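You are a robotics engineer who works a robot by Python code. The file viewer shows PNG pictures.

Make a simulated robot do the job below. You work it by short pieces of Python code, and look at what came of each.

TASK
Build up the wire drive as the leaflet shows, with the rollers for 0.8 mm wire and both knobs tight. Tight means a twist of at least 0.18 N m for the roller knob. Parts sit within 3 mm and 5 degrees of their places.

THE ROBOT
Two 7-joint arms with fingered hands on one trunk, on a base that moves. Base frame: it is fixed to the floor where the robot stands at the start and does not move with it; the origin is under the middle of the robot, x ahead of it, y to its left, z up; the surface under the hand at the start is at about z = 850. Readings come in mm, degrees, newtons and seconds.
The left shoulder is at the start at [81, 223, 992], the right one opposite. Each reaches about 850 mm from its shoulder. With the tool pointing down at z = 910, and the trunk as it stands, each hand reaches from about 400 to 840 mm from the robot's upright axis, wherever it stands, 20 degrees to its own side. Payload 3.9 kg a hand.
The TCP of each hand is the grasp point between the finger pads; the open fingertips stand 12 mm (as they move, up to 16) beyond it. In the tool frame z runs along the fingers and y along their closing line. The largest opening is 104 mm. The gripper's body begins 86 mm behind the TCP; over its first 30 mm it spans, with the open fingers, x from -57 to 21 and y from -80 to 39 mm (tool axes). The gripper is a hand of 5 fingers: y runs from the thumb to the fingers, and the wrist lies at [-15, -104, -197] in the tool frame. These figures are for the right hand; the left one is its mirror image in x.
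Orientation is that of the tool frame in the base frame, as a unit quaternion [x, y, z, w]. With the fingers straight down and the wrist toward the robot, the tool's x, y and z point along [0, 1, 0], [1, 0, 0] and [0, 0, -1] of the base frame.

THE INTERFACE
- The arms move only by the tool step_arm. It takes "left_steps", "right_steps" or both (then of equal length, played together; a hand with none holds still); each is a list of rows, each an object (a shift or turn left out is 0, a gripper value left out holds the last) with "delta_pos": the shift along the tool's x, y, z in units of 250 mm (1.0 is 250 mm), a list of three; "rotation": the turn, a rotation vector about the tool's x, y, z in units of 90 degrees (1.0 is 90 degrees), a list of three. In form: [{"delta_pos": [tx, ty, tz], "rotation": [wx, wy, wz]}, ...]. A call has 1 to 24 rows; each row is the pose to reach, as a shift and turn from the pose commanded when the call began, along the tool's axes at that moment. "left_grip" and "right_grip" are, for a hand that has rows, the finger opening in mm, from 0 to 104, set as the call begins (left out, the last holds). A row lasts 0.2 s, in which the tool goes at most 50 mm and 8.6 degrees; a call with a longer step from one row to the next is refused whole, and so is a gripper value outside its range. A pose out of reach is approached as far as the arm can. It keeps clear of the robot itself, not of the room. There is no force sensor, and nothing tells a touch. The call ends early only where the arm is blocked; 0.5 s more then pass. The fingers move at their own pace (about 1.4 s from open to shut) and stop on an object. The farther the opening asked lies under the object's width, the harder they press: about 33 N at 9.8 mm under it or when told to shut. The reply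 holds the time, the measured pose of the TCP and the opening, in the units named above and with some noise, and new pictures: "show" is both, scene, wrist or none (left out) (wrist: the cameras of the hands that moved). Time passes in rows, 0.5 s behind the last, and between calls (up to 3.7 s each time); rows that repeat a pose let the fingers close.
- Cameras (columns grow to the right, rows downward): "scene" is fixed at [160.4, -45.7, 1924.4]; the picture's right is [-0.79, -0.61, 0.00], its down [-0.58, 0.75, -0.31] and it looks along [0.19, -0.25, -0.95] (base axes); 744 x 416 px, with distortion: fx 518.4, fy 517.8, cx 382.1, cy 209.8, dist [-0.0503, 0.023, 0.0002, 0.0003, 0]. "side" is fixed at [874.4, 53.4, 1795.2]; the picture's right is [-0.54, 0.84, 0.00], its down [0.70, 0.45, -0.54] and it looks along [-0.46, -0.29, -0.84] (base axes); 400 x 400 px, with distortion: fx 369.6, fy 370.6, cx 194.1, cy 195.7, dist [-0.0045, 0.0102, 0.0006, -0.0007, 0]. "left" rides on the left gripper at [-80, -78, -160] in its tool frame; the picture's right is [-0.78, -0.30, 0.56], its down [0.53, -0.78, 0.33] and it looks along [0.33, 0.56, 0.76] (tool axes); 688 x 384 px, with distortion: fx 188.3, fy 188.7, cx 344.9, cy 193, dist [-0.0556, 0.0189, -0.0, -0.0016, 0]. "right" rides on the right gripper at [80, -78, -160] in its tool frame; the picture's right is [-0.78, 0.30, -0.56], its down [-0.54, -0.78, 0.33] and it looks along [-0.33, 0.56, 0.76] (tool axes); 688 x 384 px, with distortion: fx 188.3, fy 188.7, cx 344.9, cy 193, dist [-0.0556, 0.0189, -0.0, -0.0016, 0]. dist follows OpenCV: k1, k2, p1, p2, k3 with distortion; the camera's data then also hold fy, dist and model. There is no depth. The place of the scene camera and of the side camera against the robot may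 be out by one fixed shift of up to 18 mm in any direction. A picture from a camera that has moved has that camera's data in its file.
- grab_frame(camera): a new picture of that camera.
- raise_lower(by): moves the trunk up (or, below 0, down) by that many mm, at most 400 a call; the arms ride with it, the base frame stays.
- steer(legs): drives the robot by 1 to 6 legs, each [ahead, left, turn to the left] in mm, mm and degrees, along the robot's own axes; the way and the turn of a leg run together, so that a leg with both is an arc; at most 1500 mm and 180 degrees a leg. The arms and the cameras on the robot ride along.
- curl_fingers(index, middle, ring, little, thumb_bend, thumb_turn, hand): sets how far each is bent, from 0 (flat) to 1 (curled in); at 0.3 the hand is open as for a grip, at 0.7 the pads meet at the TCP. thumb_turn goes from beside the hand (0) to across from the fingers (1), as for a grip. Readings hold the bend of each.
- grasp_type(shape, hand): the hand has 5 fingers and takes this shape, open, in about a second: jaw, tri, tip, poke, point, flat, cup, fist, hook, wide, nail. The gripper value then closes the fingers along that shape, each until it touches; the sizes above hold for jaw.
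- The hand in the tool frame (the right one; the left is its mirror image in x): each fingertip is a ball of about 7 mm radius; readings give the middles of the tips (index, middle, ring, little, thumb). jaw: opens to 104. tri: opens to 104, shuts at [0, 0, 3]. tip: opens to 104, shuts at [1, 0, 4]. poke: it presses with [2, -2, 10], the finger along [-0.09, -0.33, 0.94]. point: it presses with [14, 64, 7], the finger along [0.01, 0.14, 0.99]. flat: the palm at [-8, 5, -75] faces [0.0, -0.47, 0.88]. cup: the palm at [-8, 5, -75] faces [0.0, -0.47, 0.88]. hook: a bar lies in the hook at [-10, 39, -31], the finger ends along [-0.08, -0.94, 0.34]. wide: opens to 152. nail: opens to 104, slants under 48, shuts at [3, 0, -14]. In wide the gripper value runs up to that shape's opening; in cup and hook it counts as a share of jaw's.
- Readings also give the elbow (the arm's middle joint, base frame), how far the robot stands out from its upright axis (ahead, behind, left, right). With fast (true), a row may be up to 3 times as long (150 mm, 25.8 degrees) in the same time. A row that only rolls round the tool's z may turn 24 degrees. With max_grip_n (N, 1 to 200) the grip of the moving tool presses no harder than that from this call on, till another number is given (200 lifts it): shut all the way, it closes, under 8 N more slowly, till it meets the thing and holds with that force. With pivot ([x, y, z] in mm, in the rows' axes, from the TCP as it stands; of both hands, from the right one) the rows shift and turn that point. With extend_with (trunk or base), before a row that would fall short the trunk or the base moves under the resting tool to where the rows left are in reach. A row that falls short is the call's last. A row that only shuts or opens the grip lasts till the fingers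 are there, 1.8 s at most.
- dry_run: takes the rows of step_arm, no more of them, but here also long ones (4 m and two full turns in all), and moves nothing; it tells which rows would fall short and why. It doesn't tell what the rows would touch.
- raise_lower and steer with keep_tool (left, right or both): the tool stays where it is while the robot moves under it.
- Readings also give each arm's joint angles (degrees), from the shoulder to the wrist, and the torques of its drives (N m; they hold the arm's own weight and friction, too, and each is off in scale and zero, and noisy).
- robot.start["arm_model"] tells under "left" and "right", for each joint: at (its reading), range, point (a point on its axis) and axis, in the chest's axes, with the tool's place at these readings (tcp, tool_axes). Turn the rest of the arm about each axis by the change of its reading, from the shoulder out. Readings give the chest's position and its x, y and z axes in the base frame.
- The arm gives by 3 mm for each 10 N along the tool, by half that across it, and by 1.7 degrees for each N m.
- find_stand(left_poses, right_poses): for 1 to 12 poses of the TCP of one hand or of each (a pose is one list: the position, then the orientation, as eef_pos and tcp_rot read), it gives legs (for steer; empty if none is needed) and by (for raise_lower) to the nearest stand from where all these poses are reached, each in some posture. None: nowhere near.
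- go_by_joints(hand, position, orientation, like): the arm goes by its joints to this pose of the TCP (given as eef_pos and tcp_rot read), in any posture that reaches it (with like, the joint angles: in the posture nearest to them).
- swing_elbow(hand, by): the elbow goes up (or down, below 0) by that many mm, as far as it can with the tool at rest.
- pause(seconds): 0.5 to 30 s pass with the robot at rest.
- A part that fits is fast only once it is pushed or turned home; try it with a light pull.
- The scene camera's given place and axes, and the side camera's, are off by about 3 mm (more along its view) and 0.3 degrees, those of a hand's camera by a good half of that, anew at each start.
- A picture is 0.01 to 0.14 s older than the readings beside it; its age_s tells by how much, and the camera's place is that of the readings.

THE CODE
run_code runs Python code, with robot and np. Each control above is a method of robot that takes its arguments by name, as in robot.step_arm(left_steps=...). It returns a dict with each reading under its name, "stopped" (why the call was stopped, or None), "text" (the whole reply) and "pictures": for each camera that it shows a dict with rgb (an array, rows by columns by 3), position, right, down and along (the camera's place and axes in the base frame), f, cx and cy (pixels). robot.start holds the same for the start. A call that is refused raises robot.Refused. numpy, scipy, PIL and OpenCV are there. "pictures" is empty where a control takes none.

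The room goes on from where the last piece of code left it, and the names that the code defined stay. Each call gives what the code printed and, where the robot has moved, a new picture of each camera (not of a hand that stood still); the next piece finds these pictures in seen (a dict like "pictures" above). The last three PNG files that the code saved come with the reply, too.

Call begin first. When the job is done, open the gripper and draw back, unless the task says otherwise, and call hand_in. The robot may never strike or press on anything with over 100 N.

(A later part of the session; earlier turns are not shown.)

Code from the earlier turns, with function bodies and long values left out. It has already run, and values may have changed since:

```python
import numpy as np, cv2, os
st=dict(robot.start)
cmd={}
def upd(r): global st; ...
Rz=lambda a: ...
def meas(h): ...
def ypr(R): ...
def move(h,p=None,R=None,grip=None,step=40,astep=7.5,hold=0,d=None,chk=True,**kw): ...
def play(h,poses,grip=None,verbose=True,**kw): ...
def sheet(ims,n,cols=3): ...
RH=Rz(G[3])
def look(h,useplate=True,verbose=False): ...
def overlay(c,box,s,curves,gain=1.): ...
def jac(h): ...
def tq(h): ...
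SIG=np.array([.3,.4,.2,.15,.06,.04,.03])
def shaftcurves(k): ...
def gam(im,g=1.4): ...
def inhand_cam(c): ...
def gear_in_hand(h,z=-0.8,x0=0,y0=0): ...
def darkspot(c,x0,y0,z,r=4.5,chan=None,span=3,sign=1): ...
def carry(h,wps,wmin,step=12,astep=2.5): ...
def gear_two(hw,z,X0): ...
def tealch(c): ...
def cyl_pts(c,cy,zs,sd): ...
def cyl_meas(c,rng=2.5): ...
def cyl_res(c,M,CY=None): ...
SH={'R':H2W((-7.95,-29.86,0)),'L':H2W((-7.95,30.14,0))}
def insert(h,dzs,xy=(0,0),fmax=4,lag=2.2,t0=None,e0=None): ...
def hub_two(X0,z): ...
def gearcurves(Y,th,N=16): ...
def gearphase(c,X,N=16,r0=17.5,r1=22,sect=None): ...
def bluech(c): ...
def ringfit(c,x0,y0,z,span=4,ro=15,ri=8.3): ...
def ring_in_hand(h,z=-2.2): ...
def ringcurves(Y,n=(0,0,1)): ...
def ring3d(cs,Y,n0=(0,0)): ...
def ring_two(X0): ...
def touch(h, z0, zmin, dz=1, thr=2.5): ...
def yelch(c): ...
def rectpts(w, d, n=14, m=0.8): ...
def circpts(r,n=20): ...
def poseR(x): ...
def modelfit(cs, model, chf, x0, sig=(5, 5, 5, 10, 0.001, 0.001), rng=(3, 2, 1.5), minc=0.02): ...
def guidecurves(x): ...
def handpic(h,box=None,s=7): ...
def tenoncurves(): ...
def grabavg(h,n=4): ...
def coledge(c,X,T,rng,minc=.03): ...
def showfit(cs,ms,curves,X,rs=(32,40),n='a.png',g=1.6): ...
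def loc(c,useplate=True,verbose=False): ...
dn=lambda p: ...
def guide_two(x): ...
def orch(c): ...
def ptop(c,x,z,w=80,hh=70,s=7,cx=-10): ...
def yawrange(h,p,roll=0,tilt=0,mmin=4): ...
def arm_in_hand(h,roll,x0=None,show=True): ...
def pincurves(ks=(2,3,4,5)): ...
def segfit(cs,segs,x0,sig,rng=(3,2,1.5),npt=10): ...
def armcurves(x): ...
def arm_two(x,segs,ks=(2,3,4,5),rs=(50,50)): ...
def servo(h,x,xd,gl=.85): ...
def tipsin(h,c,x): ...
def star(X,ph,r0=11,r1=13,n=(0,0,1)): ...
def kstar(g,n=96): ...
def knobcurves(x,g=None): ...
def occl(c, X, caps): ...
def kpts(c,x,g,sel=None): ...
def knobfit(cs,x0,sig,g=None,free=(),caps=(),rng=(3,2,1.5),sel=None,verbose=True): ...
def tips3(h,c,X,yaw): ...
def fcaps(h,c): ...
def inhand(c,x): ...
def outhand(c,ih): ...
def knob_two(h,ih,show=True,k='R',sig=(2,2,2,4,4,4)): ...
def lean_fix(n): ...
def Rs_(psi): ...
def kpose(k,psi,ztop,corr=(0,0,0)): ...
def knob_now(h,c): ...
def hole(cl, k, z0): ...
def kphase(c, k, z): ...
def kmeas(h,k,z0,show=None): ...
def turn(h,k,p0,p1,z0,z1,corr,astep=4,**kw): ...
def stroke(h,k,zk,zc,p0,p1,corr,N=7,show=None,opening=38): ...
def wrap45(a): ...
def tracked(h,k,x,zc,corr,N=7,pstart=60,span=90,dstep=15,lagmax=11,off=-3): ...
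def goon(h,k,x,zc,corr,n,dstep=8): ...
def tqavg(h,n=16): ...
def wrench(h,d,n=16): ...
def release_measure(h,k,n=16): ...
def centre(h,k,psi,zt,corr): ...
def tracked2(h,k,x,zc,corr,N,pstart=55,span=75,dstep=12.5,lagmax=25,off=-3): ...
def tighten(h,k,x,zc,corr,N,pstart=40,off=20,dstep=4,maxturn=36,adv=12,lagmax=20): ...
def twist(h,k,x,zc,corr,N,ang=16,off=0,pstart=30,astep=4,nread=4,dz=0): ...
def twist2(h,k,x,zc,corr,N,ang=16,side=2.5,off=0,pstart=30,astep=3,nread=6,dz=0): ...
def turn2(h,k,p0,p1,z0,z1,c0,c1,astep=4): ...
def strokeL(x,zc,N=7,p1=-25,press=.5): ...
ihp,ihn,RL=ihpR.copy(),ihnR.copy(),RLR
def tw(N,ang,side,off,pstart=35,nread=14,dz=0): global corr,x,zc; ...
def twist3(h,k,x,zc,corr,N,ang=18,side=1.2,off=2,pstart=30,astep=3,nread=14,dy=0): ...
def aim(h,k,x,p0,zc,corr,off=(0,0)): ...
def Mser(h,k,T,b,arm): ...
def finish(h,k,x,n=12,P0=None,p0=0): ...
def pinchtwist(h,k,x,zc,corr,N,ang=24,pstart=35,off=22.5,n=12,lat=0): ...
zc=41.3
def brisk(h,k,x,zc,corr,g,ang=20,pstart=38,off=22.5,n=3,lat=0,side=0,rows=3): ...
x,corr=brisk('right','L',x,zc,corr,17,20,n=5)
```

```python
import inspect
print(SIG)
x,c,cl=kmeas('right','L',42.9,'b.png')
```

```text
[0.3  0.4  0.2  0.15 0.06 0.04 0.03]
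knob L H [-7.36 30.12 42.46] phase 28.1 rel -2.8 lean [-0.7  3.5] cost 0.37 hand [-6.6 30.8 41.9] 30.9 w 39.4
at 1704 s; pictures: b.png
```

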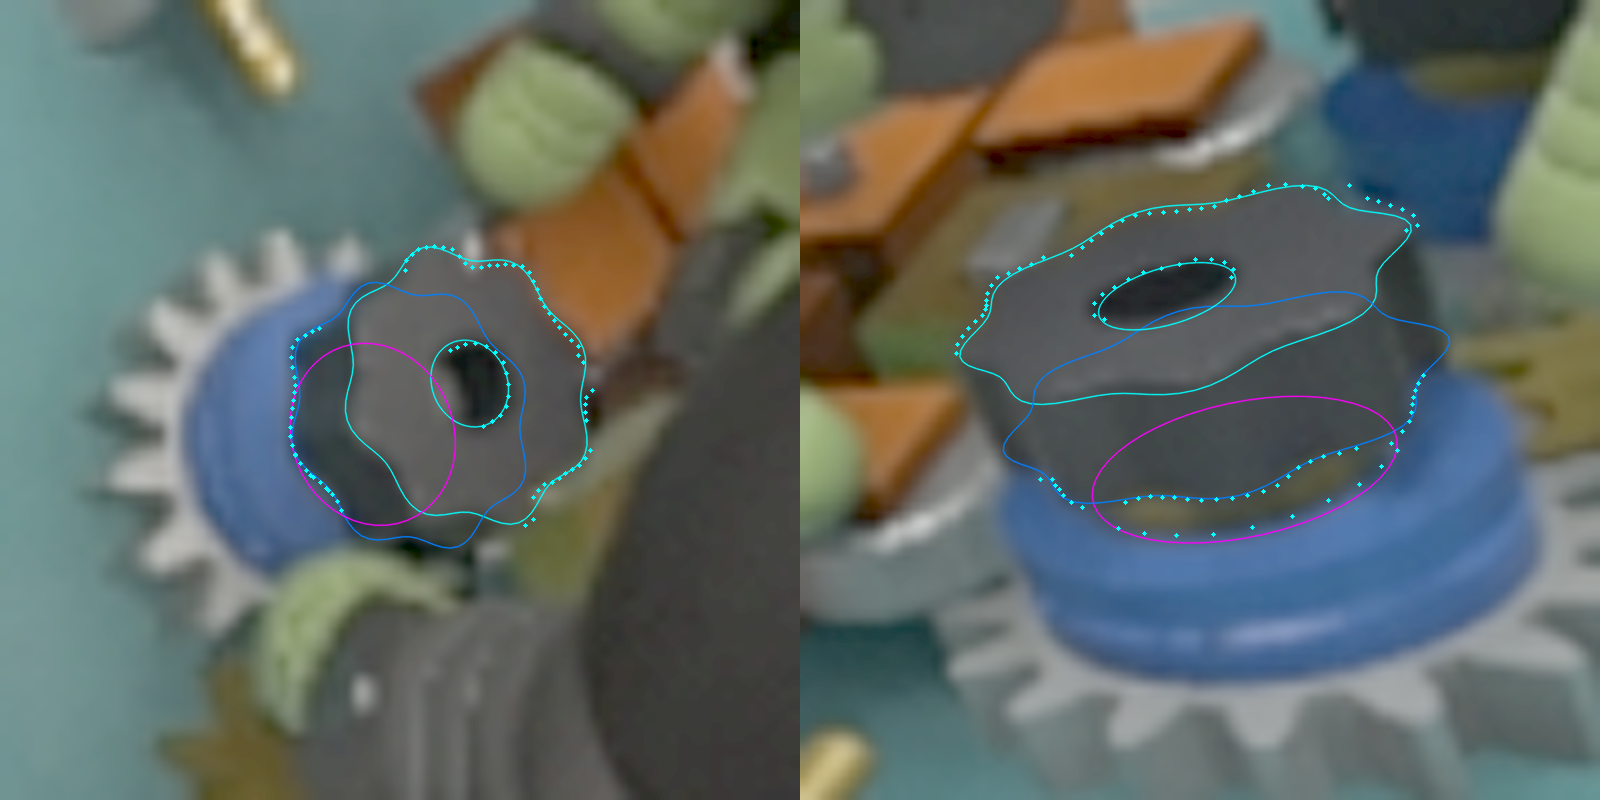

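```python
h='right'
psi=ypr(cmd[h][1])[0];print(psi)
move(h,*kpose('L',psi,zc+55,corr),step=15,verbose=False)
upd(robot.grasp_type(shape='tri',hand='right'))
move(h,grip=38,hold=7,verbose=False)
print(st['right_width'],st['right_fingertips'],st['right_elbow'] if 'right_elbow' in st else [k for k in st])
zc=42.7
move(h,*kpose('L',psi,zc+15,corr),step=12,verbose=False)
c=look(h);print(knob_now(h,c))
sheet([overlay(c,(280,168,400,288),6,[],2)],'a.png',1)
print(st['right_joint angles'] if 'right_joint angles' in st else [k for k in st])
```

```text
30.85350773427101
36.4 [[8.8, 26.1, 4.1], [-9.1, 25.7, 5.1], [-24.5, -7.4, -55.2], [-37.3, -8.3, -61.2], [-0.1, -27.3, 3.7]] [165.9, -480.3, 1184.1]
(array([-6.17, 31.89, 57.14]), array([-6.22, 31.98, 37.34]), array([ 0.17, -0.28]))
[102.1, 24.7, -91.7, 106.1, 67.2, -66.0, 58.1]
at 1710 s; pictures: scene, right, side, a.png
```

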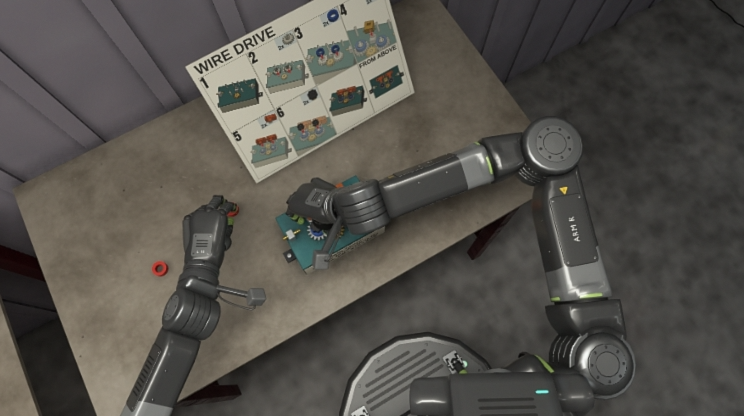

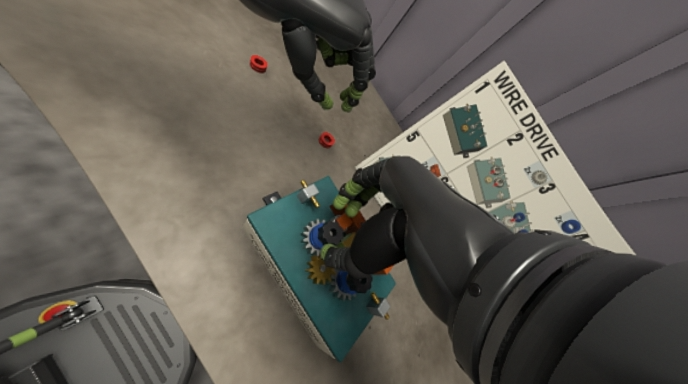

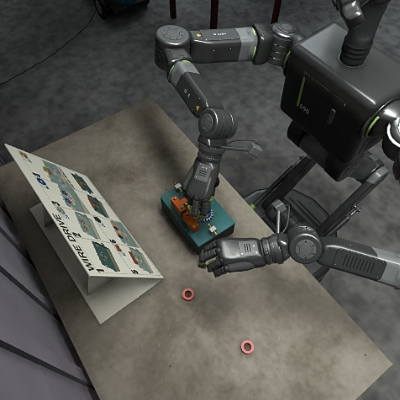

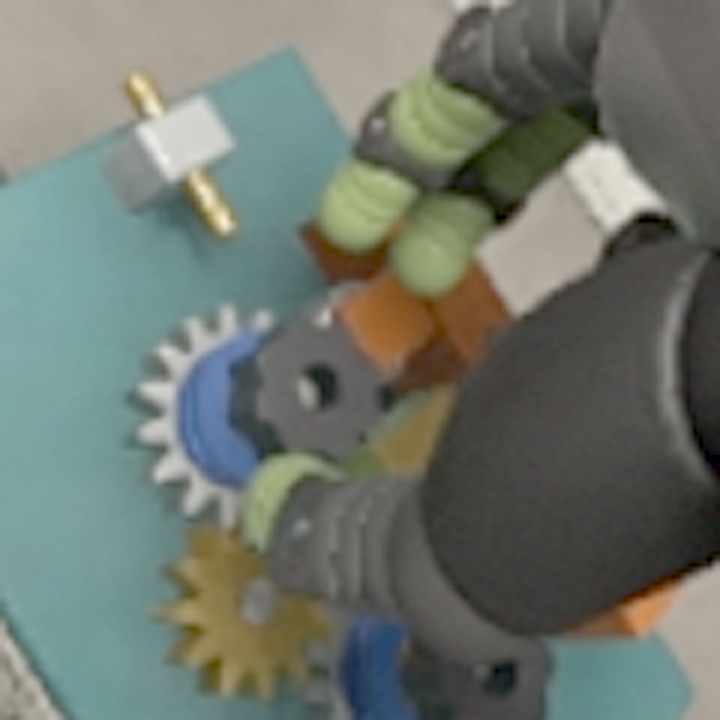

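```python
print([ (j['range']) for j in robot.start['arm_model']['right']['joints']] if 'joints' in robot.start['arm_model']['right'] else robot.start['arm_model']['right'])
print(ihp,ihn)
corr=corr+RH.apply([-1.2,-1.2,0])*0
move(h,*kpose('L',psi,zc,corr),step=6,verbose=False)
x,c,cl=kmeas(h,'L',42.9)
x,zc,corr,Ms=twist3('right','L',x,zc,corr,19,15,0.5,2,pstart=30,nread=10)
```

```text
{'at': [31.66, 115.12, 34.95, 80.72, 111.94, -105.85, 5.53], 'range': [[-66.0, 170.0], [-23.0, 147.0], [-147.0, 147.0], [2.0, 144.0], [-164.0, 164.0], [-115.0, 115.0], [-172.0, 172.0]], 'point': [[38.9, -151.1, 0.8], [38.8, -220.6, 1.0], [16.9, -309.5, 36.7], [-25.9, -512.0, 137.4], [5.4, -521.4, 230.7], [84.2, -501.7, 419.6], [127.2, -501.8, 385.3]], 'axis': [[-0.0006, -1.0, 0.0023], [-0.8507, -0.0007, -0.5256], [-0.2237, -0.9044, 0.3633], [-0.8772, 0.3493, 0.3294], [0.3832, 0.096, 0.9187], [0.0594, -0.9951, 0.0792], [0.7821, -0.0029, -0.6232]], 'slides': [False, False, False, False, False, False, False], 'tcp': [234.5, -487.4, 254.6], 'tool_axes': [[0.0007, 1.0, -0.0038], [0.9684, 0.0002, 0.2495], [0.2495, -0.0039, -0.9684]]}
[-1.  -0.9 -0.7] [ 0.03  0.   -1.  ]
knob L H [-7.2  30.12 42.44] phase 29.3 rel -1.6 lean [-0.4  3.1] cost 0.37 hand [-6.9 31.5 42.3] 31.0 w 36.4
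start yaw 31.3 centring left [-0.2 -0.4 -0.2]
   shut 17.0 [[9.2, 13.5, 4.0], [-9.5, 14.0, 4.5], [0.0, -20.1, 3.4]]
   held 16.0 [[8.0, 14.0, 4.0], [-9.3, 13.1, 3.9], [0.4, -19.0, 2.8]] side [0.9, 0.8, 0.9, 0.8, 0.8, 0.8, 0.8, 0.9, 0.9]
   twist over time [0.26 0.1  0.19 0.17 0.09 0.13 0.12 0.15 0.21 0.23] F [ 3.3 -3.2 -0.5]
knob L H [-7.7  30.   42.47] phase 23.9 rel 7.5 lean [-1.9  2.9] cost 0.35 hand [-6.4 29.3 42.3] 16.3 w 39.8
==> knob advanced 5.5 mean twist 0.16
at 1731 s; pictures: scene, right, side, a.png, b.png
```

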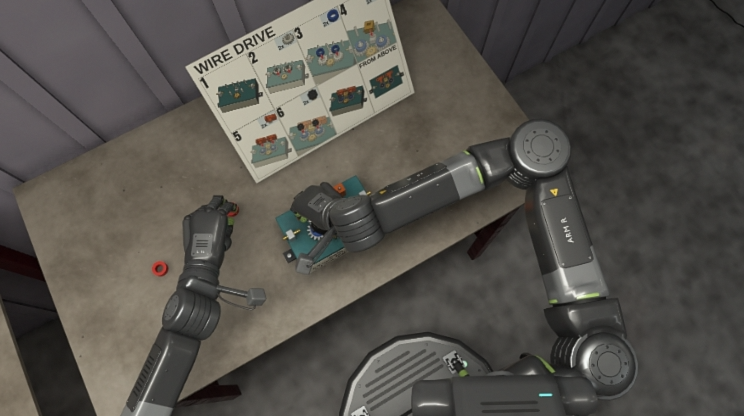

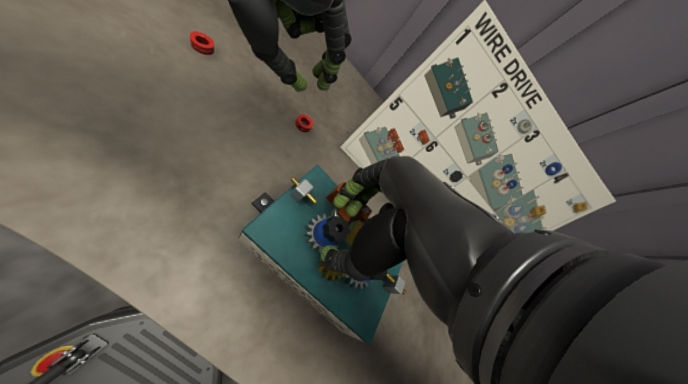

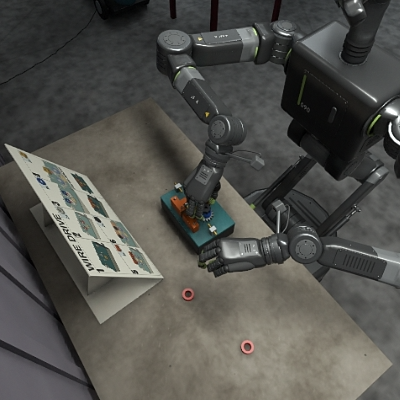

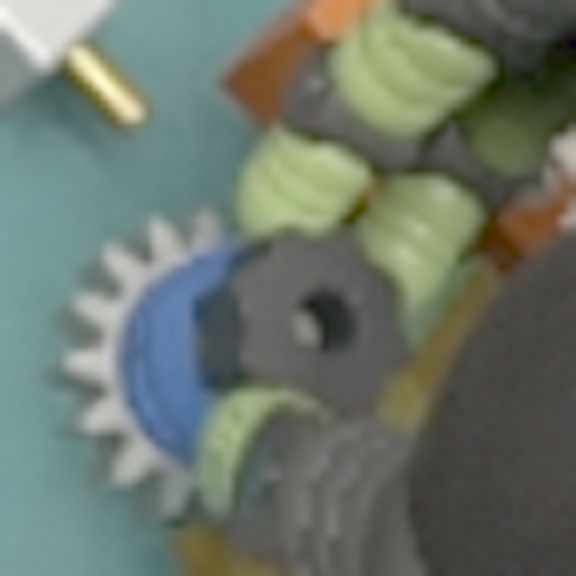

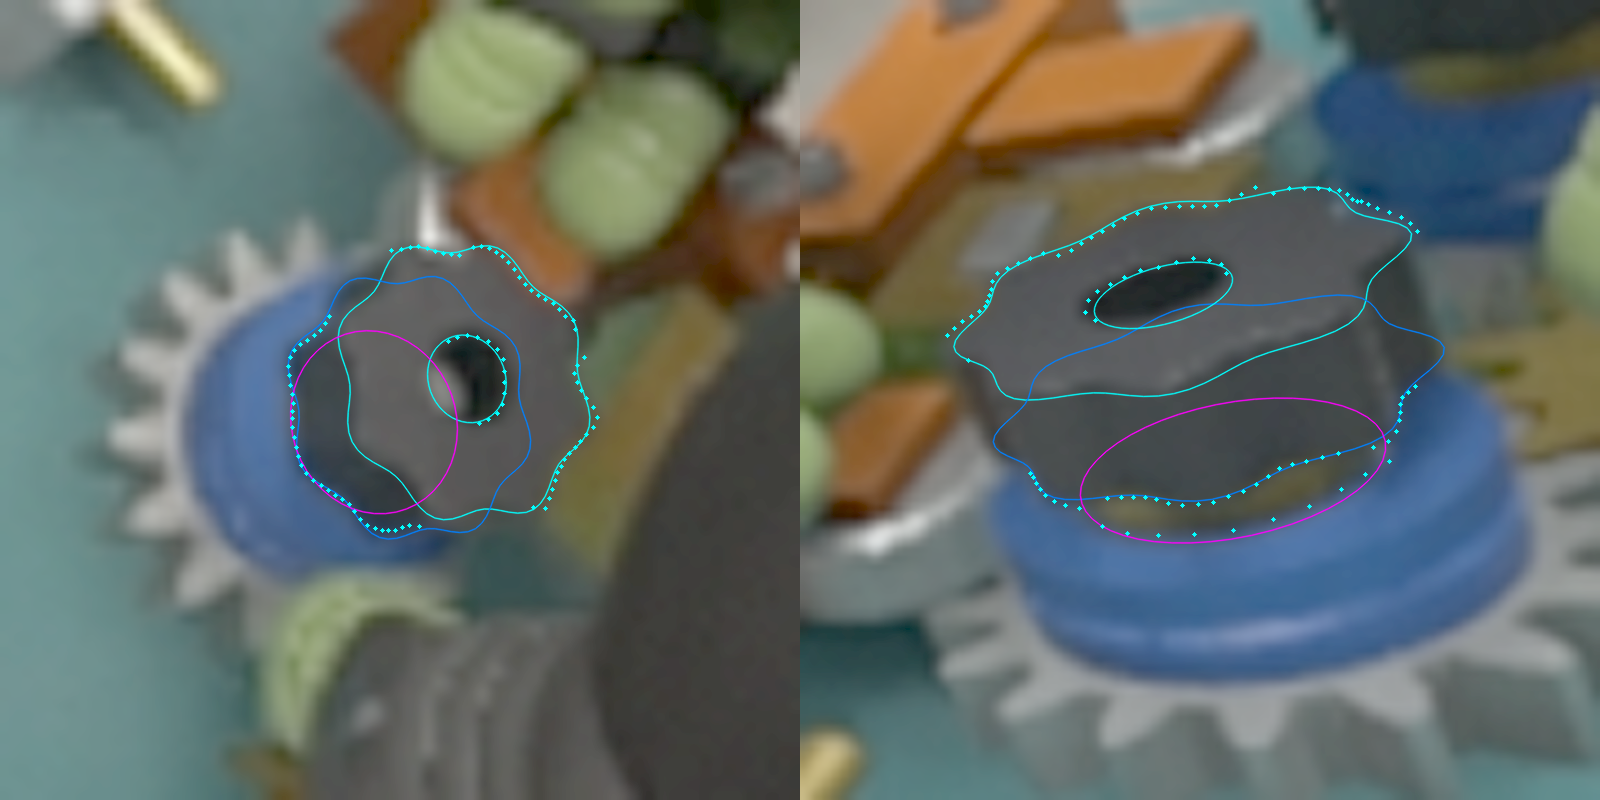

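```python
x,zc,corr,Ms=twist3('right','L',x,zc,corr,20,19,0.8,1,pstart=30,nread=12)
```

```text
start yaw 24.9 centring left [-0.1 -0.2 -0.4]
   shut 16.4 [[9.3, 13.4, 3.6], [-10.0, 13.8, 4.0], [0.0, -18.0, 3.0]]
   sliding off, let go
   held 13.8 [[8.8, 8.0, 2.5], [-9.0, 11.1, 2.6], [14.9, 1.6, -3.6]] side [0.0, -0.1, -0.3, -0.4, 0.1]
   twist over time [0.29 0.15 0.21 0.21 0.37 0.03] F [ 0.4 -6.9  0.6]
knob L H [-7.46 30.48 42.72] phase 30.6 rel -20.5 lean [-0.5  3.1] cost 0.38 hand [-7.3 29.7 43.9] 6.0 w 39.3
==> knob advanced -6.7 mean twist 0.2
at 1748 s; pictures: scene, right, side, a.png, b.png
```

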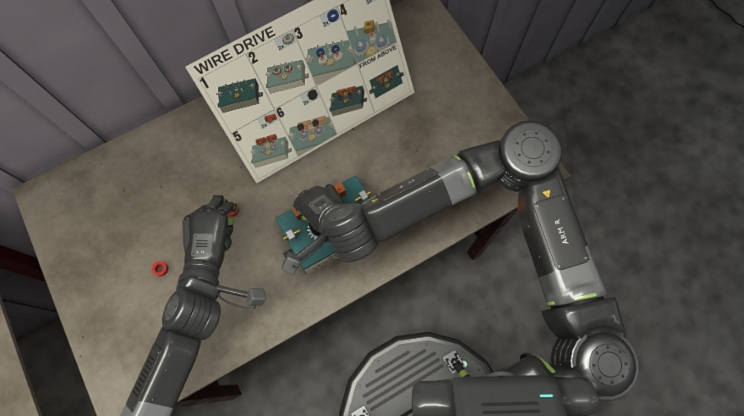

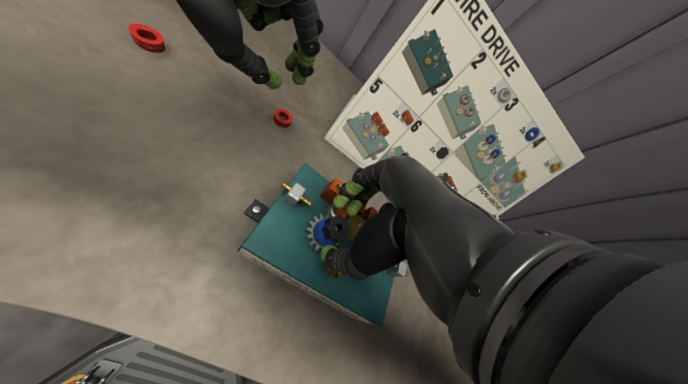

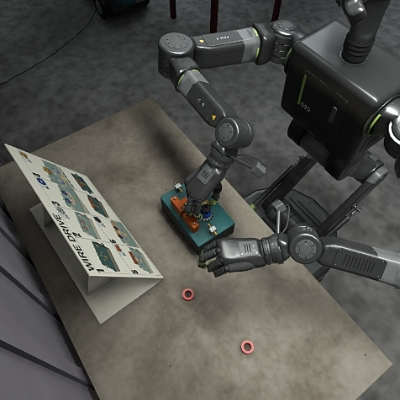

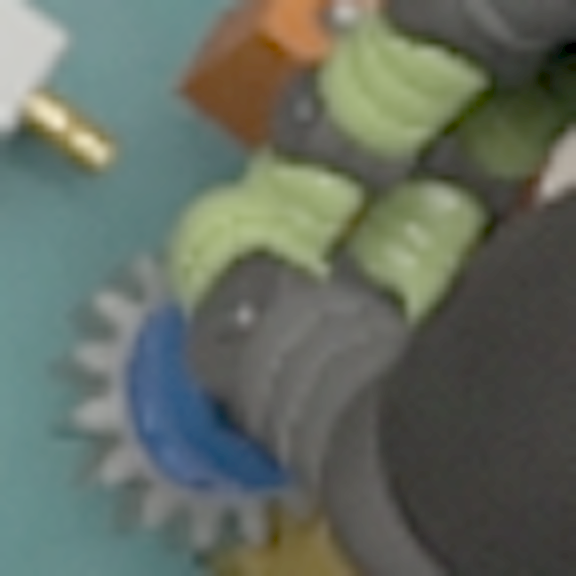

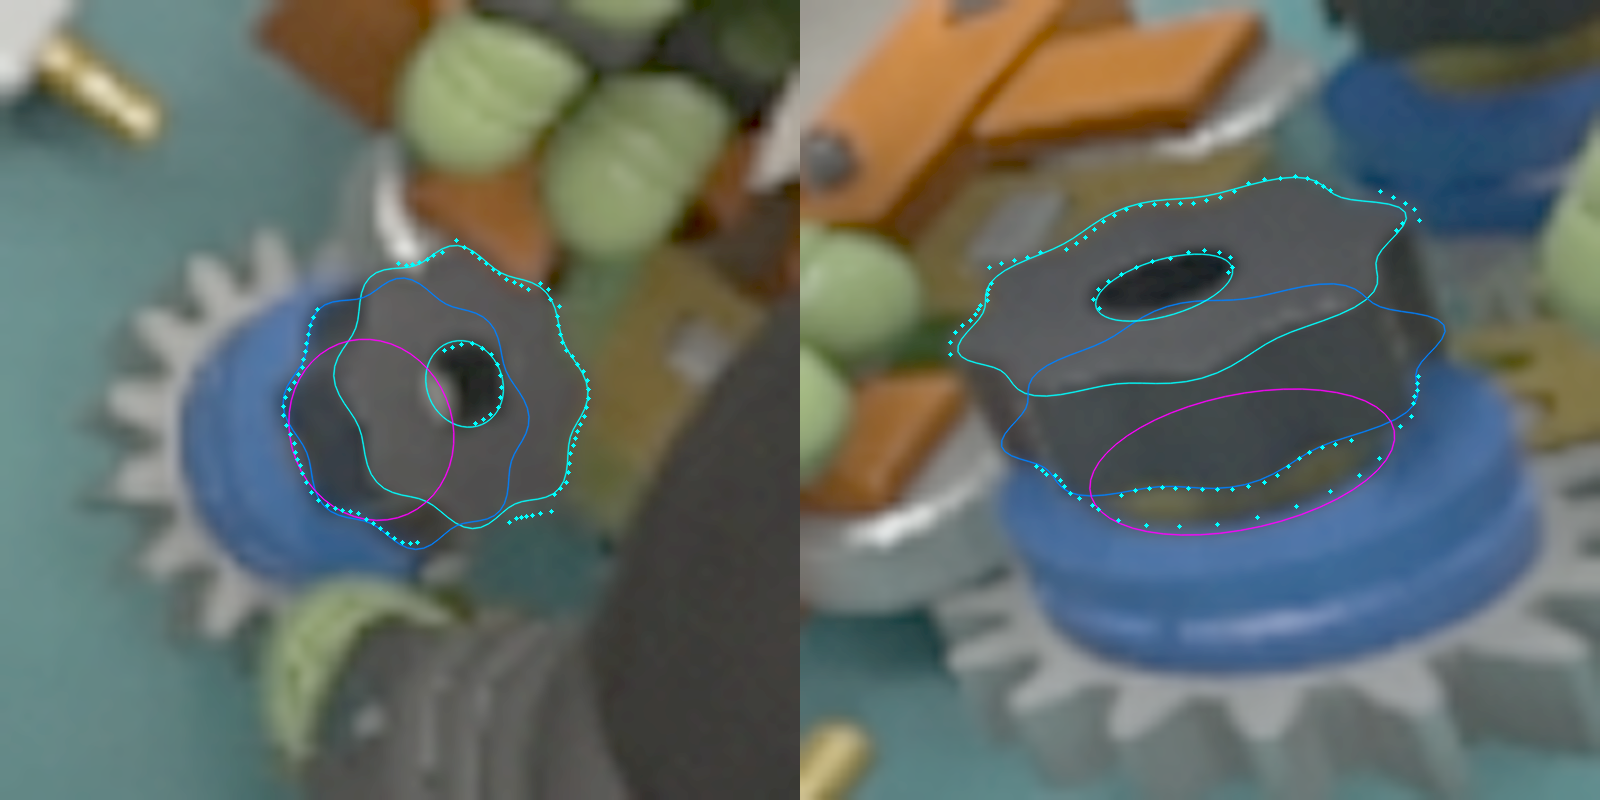

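```python
def tips(h):return [st[h+'_fingertips'][j] for j in(0,1,4)]
def stroke(h,k,x,zc,corr,g,ang=16,side=1.,off=20,pstart=35,N=200,nst=4,n=3,lat=0,close=8):
    p0=pstart+wrap45(x[3]+off-pstart);psi=ypr(cmd[h][1])[0]
    turn(h,k,psi,p0+4,zc,zc,corr,7);turn(h,k,p0+4,p0,zc,zc,corr,2)
    corr=aim(h,k,x,p0,zc,corr,(0,lat))
    move(h,grip=g,hold=close,max_grip_n=N,verbose=False);print('   shut',st[h+'_width'],tips(h))
    P0=meas(h)[0];sd=Rz(p0-ang/2).apply([0,-side,0]);T=[];ok=True
    def bad():
        t=st[h+'_fingertips'][4];return t[0]>1.5 or t[2]<1.5 or abs(Rz(-p0).apply(meas(h)[0]-P0)[1])>4.5
    for i in range(nst):
        u=(i+1)/nst;play(h,[kpose(k,p0-ang*u,zc,corr+sd*u)],verbose=False);T.append(tq(h))
        print('   turned',round(ang*u,1),st[h+'_width'],tips(h),'side',Rz(-p0).apply(meas(h)[0]-P0).round(1))
        if bad():ok=False;print('   sliding');break
    if ok:
        for i in range(n):
            upd(robot.pause(seconds=.5));T.append(tq(h))
            if bad():print('   sliding');break
    print('   held',st[h+'_width'],tips(h));arm=(meas(h)[0]-np.r_[SH[k][:2],0])/1000
    move(h,grip=38,hold=5,verbose=False);b=tqavg(h,12);Ms,Ws=Mser(h,k,T,b,arm);print('   twist over time',Ms.round(2),'F last',Ws[-n-1:,:3].mean(0).round(1))
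    x2,c,cl=kmeas(h,k,42.9,'b.png');print('==> knob advanced',round(-wrap45(x2[3]-x[3]),1),'final twist',round(Ms[-n-1:].mean(),2));return x2,corr
print(st['right_elbow'],st['right_joint angles'])
x,corr=stroke('right','L',x,zc,corr,12,ang=16,side=1.0,off=20,pstart=35)
```

```text
[191.3, -456.0, 1161.4] [100.0, 18.9, -92.9, 106.5, 58.2, -81.6, 86.3]
start yaw 50.6 centring left [-0.2 -0.2 -0.4]
   shut 19.0 [[9.0, 15.6, 2.5], [-8.5, 14.9, 2.4], [-0.1, -16.7, 1.3]]
   turned 4.0 18.4 [[9.0, 14.8, 2.8], [-8.5, 14.9, 2.4], [-0.7, -16.7, 2.2]] side [0.1 0.3 0.1]
   turned 8.0 18.4 [[9.0, 14.8, 2.8], [-8.5, 14.9, 2.4], [-0.7, -16.7, 2.2]] side [ 0.1 -0.   0.2]
   turned 12.0 18.6 [[10.0, 15.2, 2.6], [-8.5, 14.9, 2.4], [-2.0, -17.3, 2.3]] side [ 0.  -0.1 -0.1]
   turned 16.0 18.7 [[10.1, 13.8, 2.4], [-8.5, 14.9, 2.4], [-2.8, -16.9, 2.2]] side [ 0.   0.2 -0.2]
   sliding
   held 19.0 [[10.1, 13.8, 2.4], [-8.5, 14.9, 2.4], [-1.2, -17.7, 1.0]]
   twist over time [ 0.05  0.02 -0.05  0.13  0.06] F last [3.6 3.1 0.6]
knob L H [-7.6  30.03 42.59] phase 22.5 rel -11.9 lean [-2.2  3.1] cost 0.36 hand [-6.7 29.8 43.6] 34.4 w 38.5
==> knob advanced 8.1 final twist 0.04
at 1766 s; pictures: scene, right, side, b.png
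```

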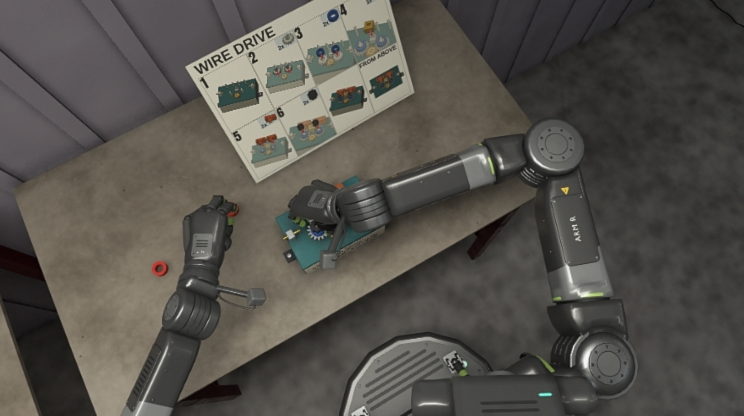

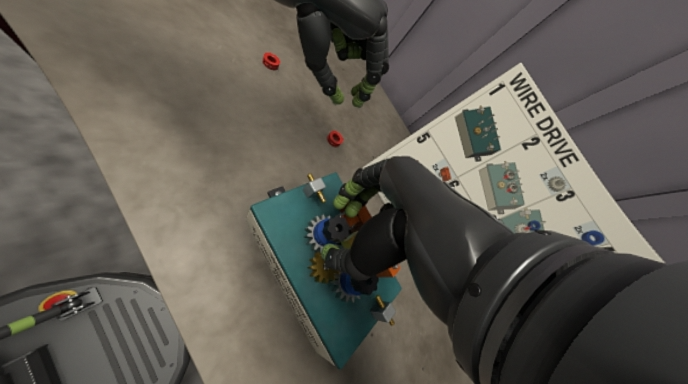

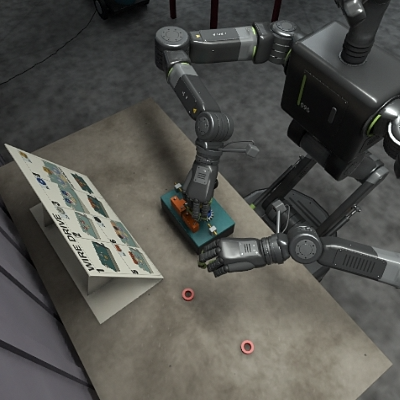

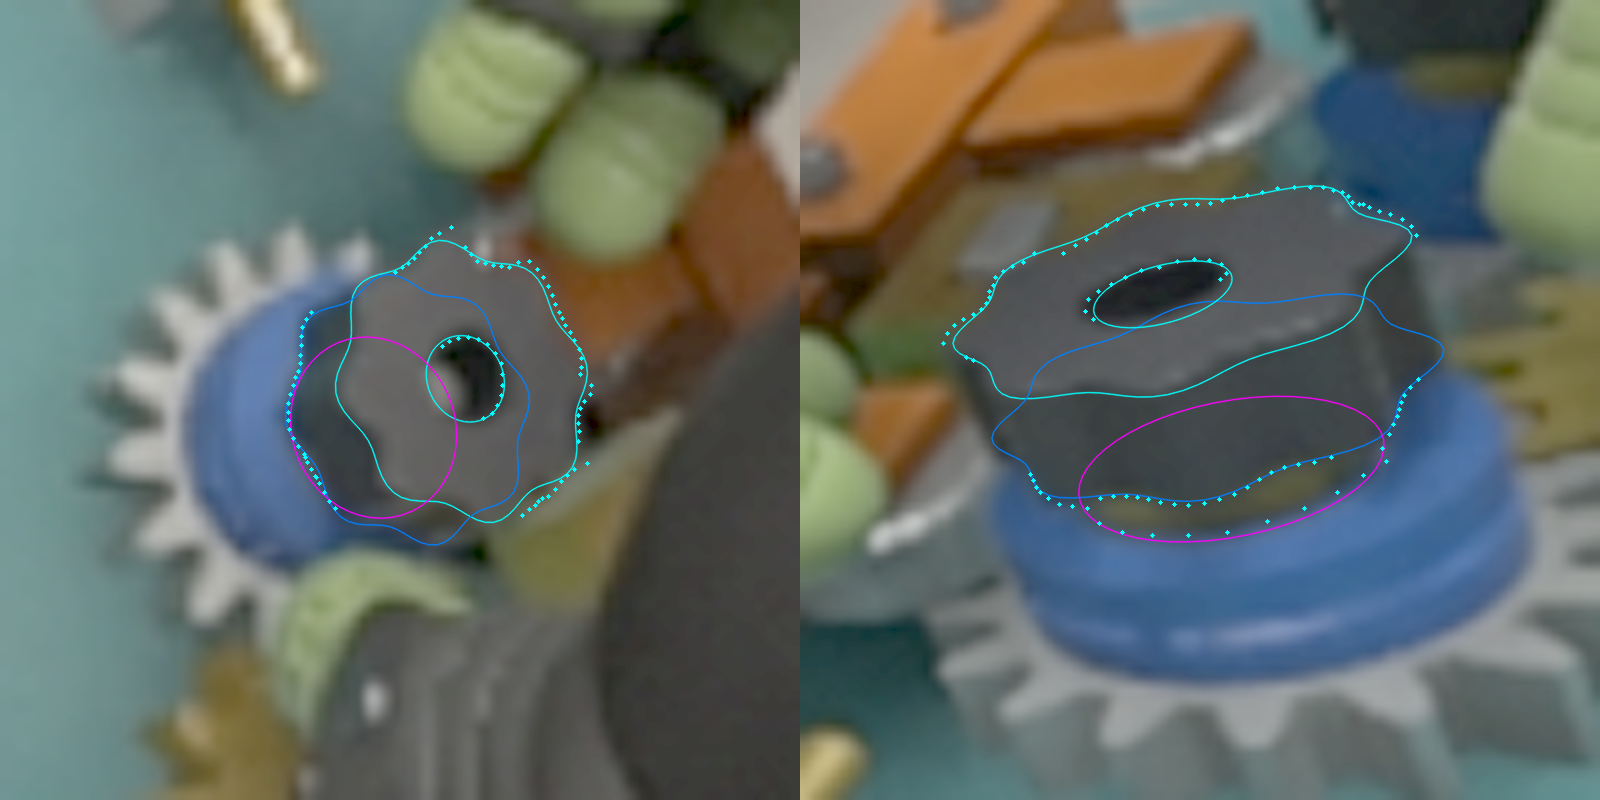

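```python
def stroke(h,k,x,zc,corr,g,ang=16,side=1.,off=20,pstart=35,N=200,nst=4,n=3,lat=0,close=10):
    p0=pstart+wrap45(x[3]+off-pstart);psi=ypr(cmd[h][1])[0]
    turn(h,k,psi,p0+4,zc,zc,corr,7);turn(h,k,p0+4,p0,zc,zc,corr,2)
    corr=aim(h,k,x,p0,zc,corr,(0,lat))
    move(h,grip=g,hold=close,max_grip_n=N,verbose=False);print('   shut',st[h+'_width'],tips(h))
    P0=meas(h)[0];sd=Rz(p0-ang/2).apply([0,-side,0]);T=[];ok=True
    def bad():
        t=st[h+'_fingertips'][4];return t[0]>2.0 or t[2]<0 or abs(Rz(-p0).apply(meas(h)[0]-P0)[1])>4.5
    for i in range(nst):
        u=(i+1)/nst;play(h,[kpose(k,p0-ang*u,zc,corr+sd*u)],verbose=False);T.append(tq(h))
        print('   turned',round(ang*u,1),st[h+'_width'],tips(h),'side',Rz(-p0).apply(meas(h)[0]-P0).round(1))
        if bad():ok=False;print('   sliding');break
    if ok:
        for i in range(n):
            upd(robot.pause(seconds=.5));T.append(tq(h))
            if bad():print('   sliding');break
    print('   held',st[h+'_width'],tips(h));arm=(meas(h)[0]-np.r_[SH[k][:2],0])/1000
    move(h,grip=38,hold=5,verbose=False);b=tqavg(h,12);Ms,Ws=Mser(h,k,T,b,arm);print('   twist over time',Ms.round(2),'F last',Ws[-n-1:,:3].mean(0).round(1))
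    x2,c,cl=kmeas(h,k,42.9,'b.png');print('==> knob advanced',round(-wrap45(x2[3]-x[3]),1),'final twist',round(Ms[-n-1:].mean(),2));return x2,corr
x,corr=stroke('right','L',x,zc,corr,0,ang=18,side=1.0,off=20,pstart=35,N=18,nst=4,n=4)
```

```text
start yaw 42.5 centring left [ 0.3  0.4 -0.1]
   shut 17.6 [[9.4, 13.7, 4.5], [-8.5, 13.9, 2.8], [0.0, -19.0, 3.5]]
   turned 4.5 17.9 [[9.4, 13.7, 4.5], [-8.0, 15.8, 3.0], [-0.7, -18.6, 2.4]] side [ 0.2 -0.4 -0.8]
   turned 9.0 17.4 [[8.8, 13.5, 3.8], [-8.0, 15.8, 3.0], [-1.0, -17.8, 2.4]] side [ 0.2 -0.2 -0.8]
   turned 13.5 17.0 [[8.8, 13.5, 3.8], [-9.0, 15.9, 4.0], [-1.8, -18.2, 3.0]] side [ 0.   0.  -0.7]
   turned 18.0 15.7 [[8.8, 13.5, 3.8], [-9.0, 15.9, 4.0], [-2.1, -18.2, 2.7]] side [ 0.2 -0.3 -0.6]
   sliding
   held 16.9 [[8.8, 13.5, 3.8], [-7.8, 14.9, 2.5], [2.3, -17.3, 2.9]]
   twist over time [-0.02 -0.1  -0.07  0.15  0.2   0.13  0.14  0.14] F last [ 3.7 -1.4 -0.1]
knob L H [-7.6  30.03 42.47] phase 15.6 rel -8.7 lean [-1.7  2.1] cost 0.34 hand [-7.3 29.5 42.5] 24.3 w 38.4
==> knob advanced 6.9 final twist 0.15
at 1784 s; pictures: scene, right, side, b.png
```

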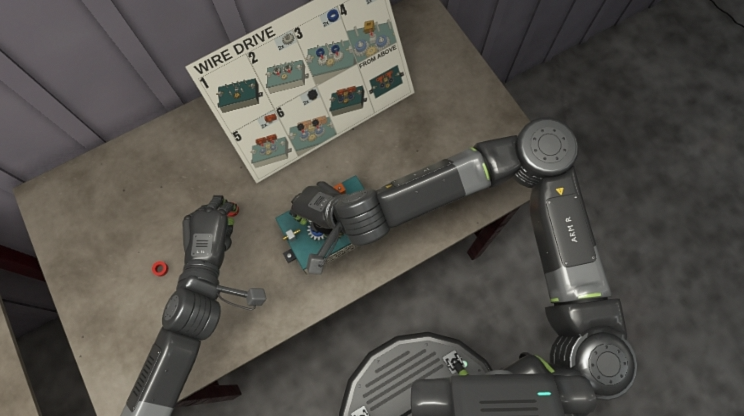

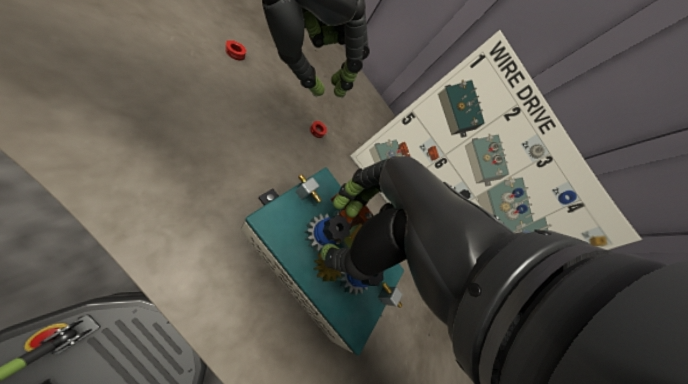

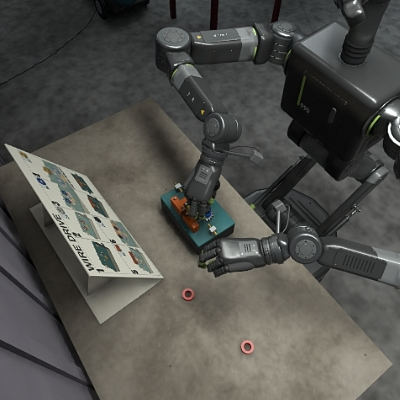

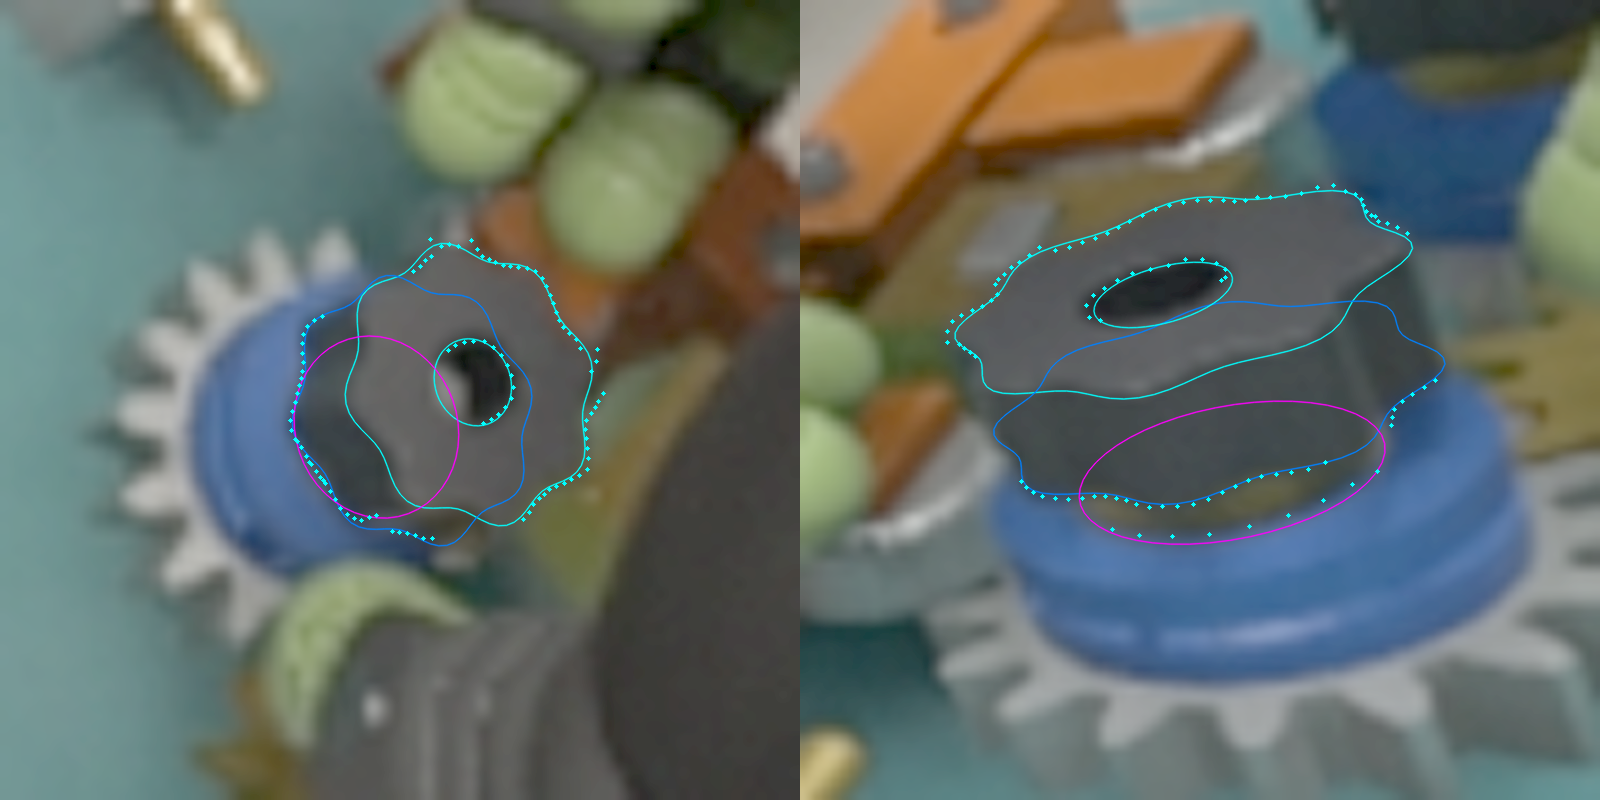

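```python
def stroke2(h,k,x,zc,corr,N,ang=20,side=1.,off=20,pstart=35,rows=3,n=1,lat=0,close=10,g=0):
    p0=pstart+wrap45(x[3]+off-pstart);psi=ypr(cmd[h][1])[0]
    turn(h,k,psi,p0+4,zc,zc,corr,7);turn(h,k,p0+4,p0,zc,zc,corr,2)
    corr=aim(h,k,x,p0,zc,corr,(0,lat))
    move(h,grip=g,hold=close,max_grip_n=N,verbose=False);print('   shut',st[h+'_width'],tips(h))
    P0=meas(h)[0];sd=Rz(p0-ang/2).apply([0,-side,0]);T=[]
    def bad():
        t=st[h+'_fingertips'][4];return t[0]>1.0 or t[2]<0 or abs(Rz(-p0).apply(meas(h)[0]-P0)[1])>4.5
    if bad():print('   not a good grip');move(h,grip=38,hold=5,verbose=False);return x,corr
    play(h,[kpose(k,p0-ang*u,zc,corr+sd*u) for u in np.arange(1,rows+1)/rows],verbose=False);T.append(tq(h))
    print('   turned',st[h+'_width'],tips(h),'side',Rz(-p0).apply(meas(h)[0]-P0).round(1))
    for i in range(n):
        if bad():print('   sliding');break
        upd(robot.pause(seconds=.5));T.append(tq(h));print('   held',st[h+'_width'],tips(h),'side',Rz(-p0).apply(meas(h)[0]-P0).round(1))
    arm=(meas(h)[0]-np.r_[SH[k][:2],0])/1000
    move(h,grip=38,hold=5,verbose=False);b=tqavg(h,10);Ms,Ws=Mser(h,k,T,b,arm);print('   twist over time',Ms.round(2),'F tool',Rz(-(p0-ang)).apply(Ws[:,:3]).round(1).tolist())
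    x2,c,cl=kmeas(h,k,42.9,'b.png');print('==> knob advanced',round(-wrap45(x2[3]-x[3]),1),'twist',round(Ms.mean(),2));return x2,corr
x,corr=stroke2('right','L',x,zc,corr,18,ang=20,side=1.5,off=20,pstart=35,rows=3,n=1)
```

```text
start yaw 35.6 centring left [-0.7 -0.5 -0.2]
   shut 16.9 [[8.9, 13.0, 4.5], [-8.7, 12.3, 4.0], [0.2, -19.8, 1.5]]
   turned 16.2 [[10.3, 11.7, 3.8], [-9.9, 13.3, 4.5], [-2.5, -19.4, 1.9]] side [-0.1 -1.1  0.4]
   held 15.9 [[10.3, 11.7, 3.8], [-7.8, 14.6, 3.8], [-2.5, -19.4, 1.9]] side [-0.2 -1.1  0.5]
   twist over time [0.05 0.17] F tool [[-1.5, -4.3, 1.7], [-0.4, -3.7, 1.0]]
knob L H [-7.63 30.02 42.37] phase 16.9 rel 1.2 lean [-1.6  2.7] cost 0.3 hand [-6.5 28.5 42.5] 15.6 w 39.2
==> knob advanced -1.3 twist 0.11
at 1799 s; pictures: scene, right, side, b.png
```

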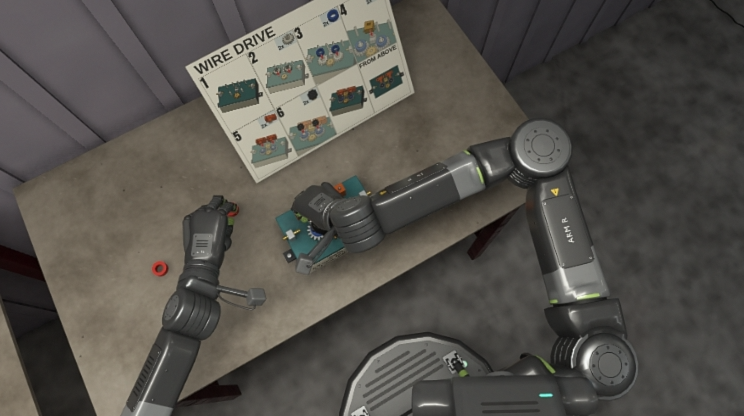

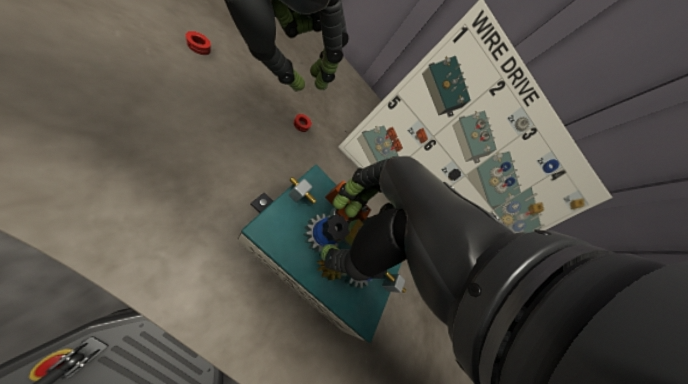

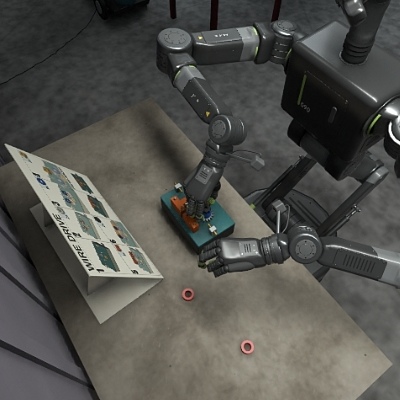

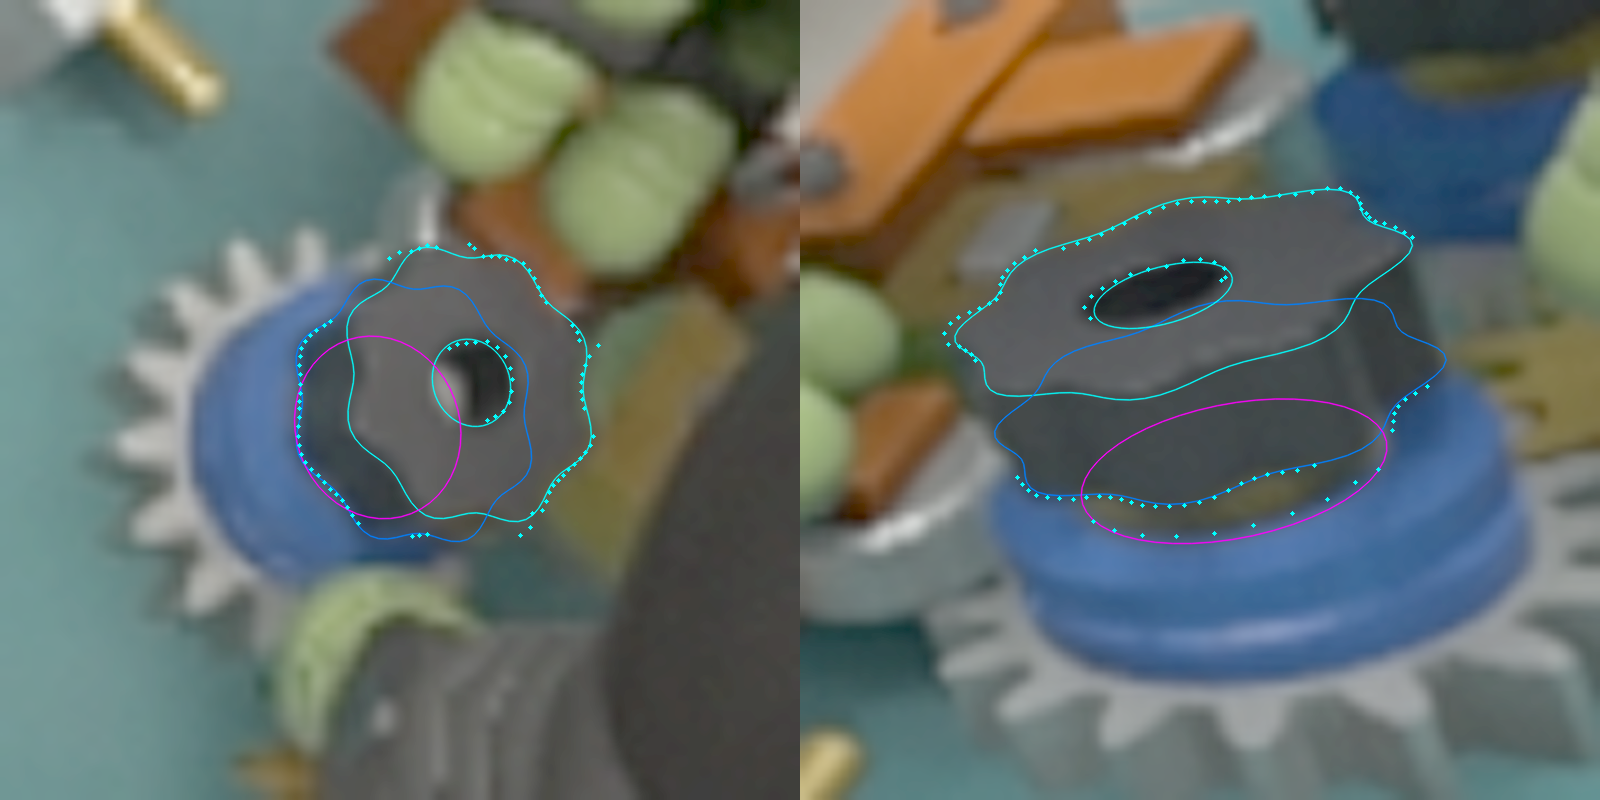

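```python
def ppose(k,psi,zc,corr,push,side=0):return kpose(k,psi,zc,corr+Rz(psi).apply([-push,-side,0]))
def fest(h,t,b,psi):
    Ms,Ws=Mser(h,'L',[t],b,np.zeros(3));return Rz(-psi).apply(Ws[0,:3])
h='right';k='L'
x[3]=16.0
p0=49.;psi=ypr(cmd[h][1])[0]
turn(h,k,psi,p0+4,zc,zc,corr,7);turn(h,k,p0+4,p0,zc,zc,corr,2)
corr=aim(h,k,x,p0,zc,corr,(0,0))
move(h,*ppose(k,p0,zc,corr,3),verbose=False,chk=False)
move(h,grip=28,hold=5,max_grip_n=200,verbose=False);print(st[h+'_width'],tips(h))
b0=tqavg(h,6);e0=meas(h)[0]-cmd[h][0]
for push in (5,6.5,8,9.5,11):
    move(h,*ppose(k,p0,zc,corr,push),verbose=False,chk=False);t=tqavg(h,2)
    F=fest(h,t,b0,p0);print(push,'F',F.round(1),'defl',Rz(-p0).apply(meas(h)[0]-cmd[h][0]-e0).round(1),st[h+'_width'],tips(h))
    if np.linalg.norm(F)>18:break
c=look(h);sheet([overlay(c,(290,178,382,270),8,[],2)],'a.png',1)
```

```text
start yaw 49.0 centring left [-0.   0.  -0.3]
27.2 [[8.8, 21.0, 3.9], [-9.2, 21.1, 3.6], [0.4, -22.0, 3.0]]
5 F [-0.3 -0.2  0.8] defl [-0.  -0.2  0.5] 27.1 [[8.8, 21.0, 3.9], [-9.2, 21.1, 3.6], [0.4, -22.0, 3.0]]
6.5 F [-2.2  0.9 -0.2] defl [ 1.8 -0.1  0.4] 26.3 [[9.4, 22.0, 3.5], [-9.0, 22.2, 4.5], [0.4, -22.0, 3.0]]
8 F [-3.9 -0.4  0.1] defl [ 3.  -0.2  0.6] 27.0 [[8.7, 21.0, 3.1], [-8.7, 20.8, 4.1], [0.4, -22.0, 3.0]]
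9.5 F [-7.   0.2 -0.7] defl [ 2.3 -0.5  1.5] 27.7 [[8.6, 22.0, 4.0], [-10.0, 21.8, 3.7], [0.4, -22.0, 3.0]]
11 F [-11.    1.1   0.4] defl [ 3.5 -0.5  2.1] 27.1 [[7.9, 21.8, 3.4], [-9.3, 21.8, 4.0], [0.4, -22.0, 3.0]]
at 1816 s; pictures: scene, right, side, a.png
```

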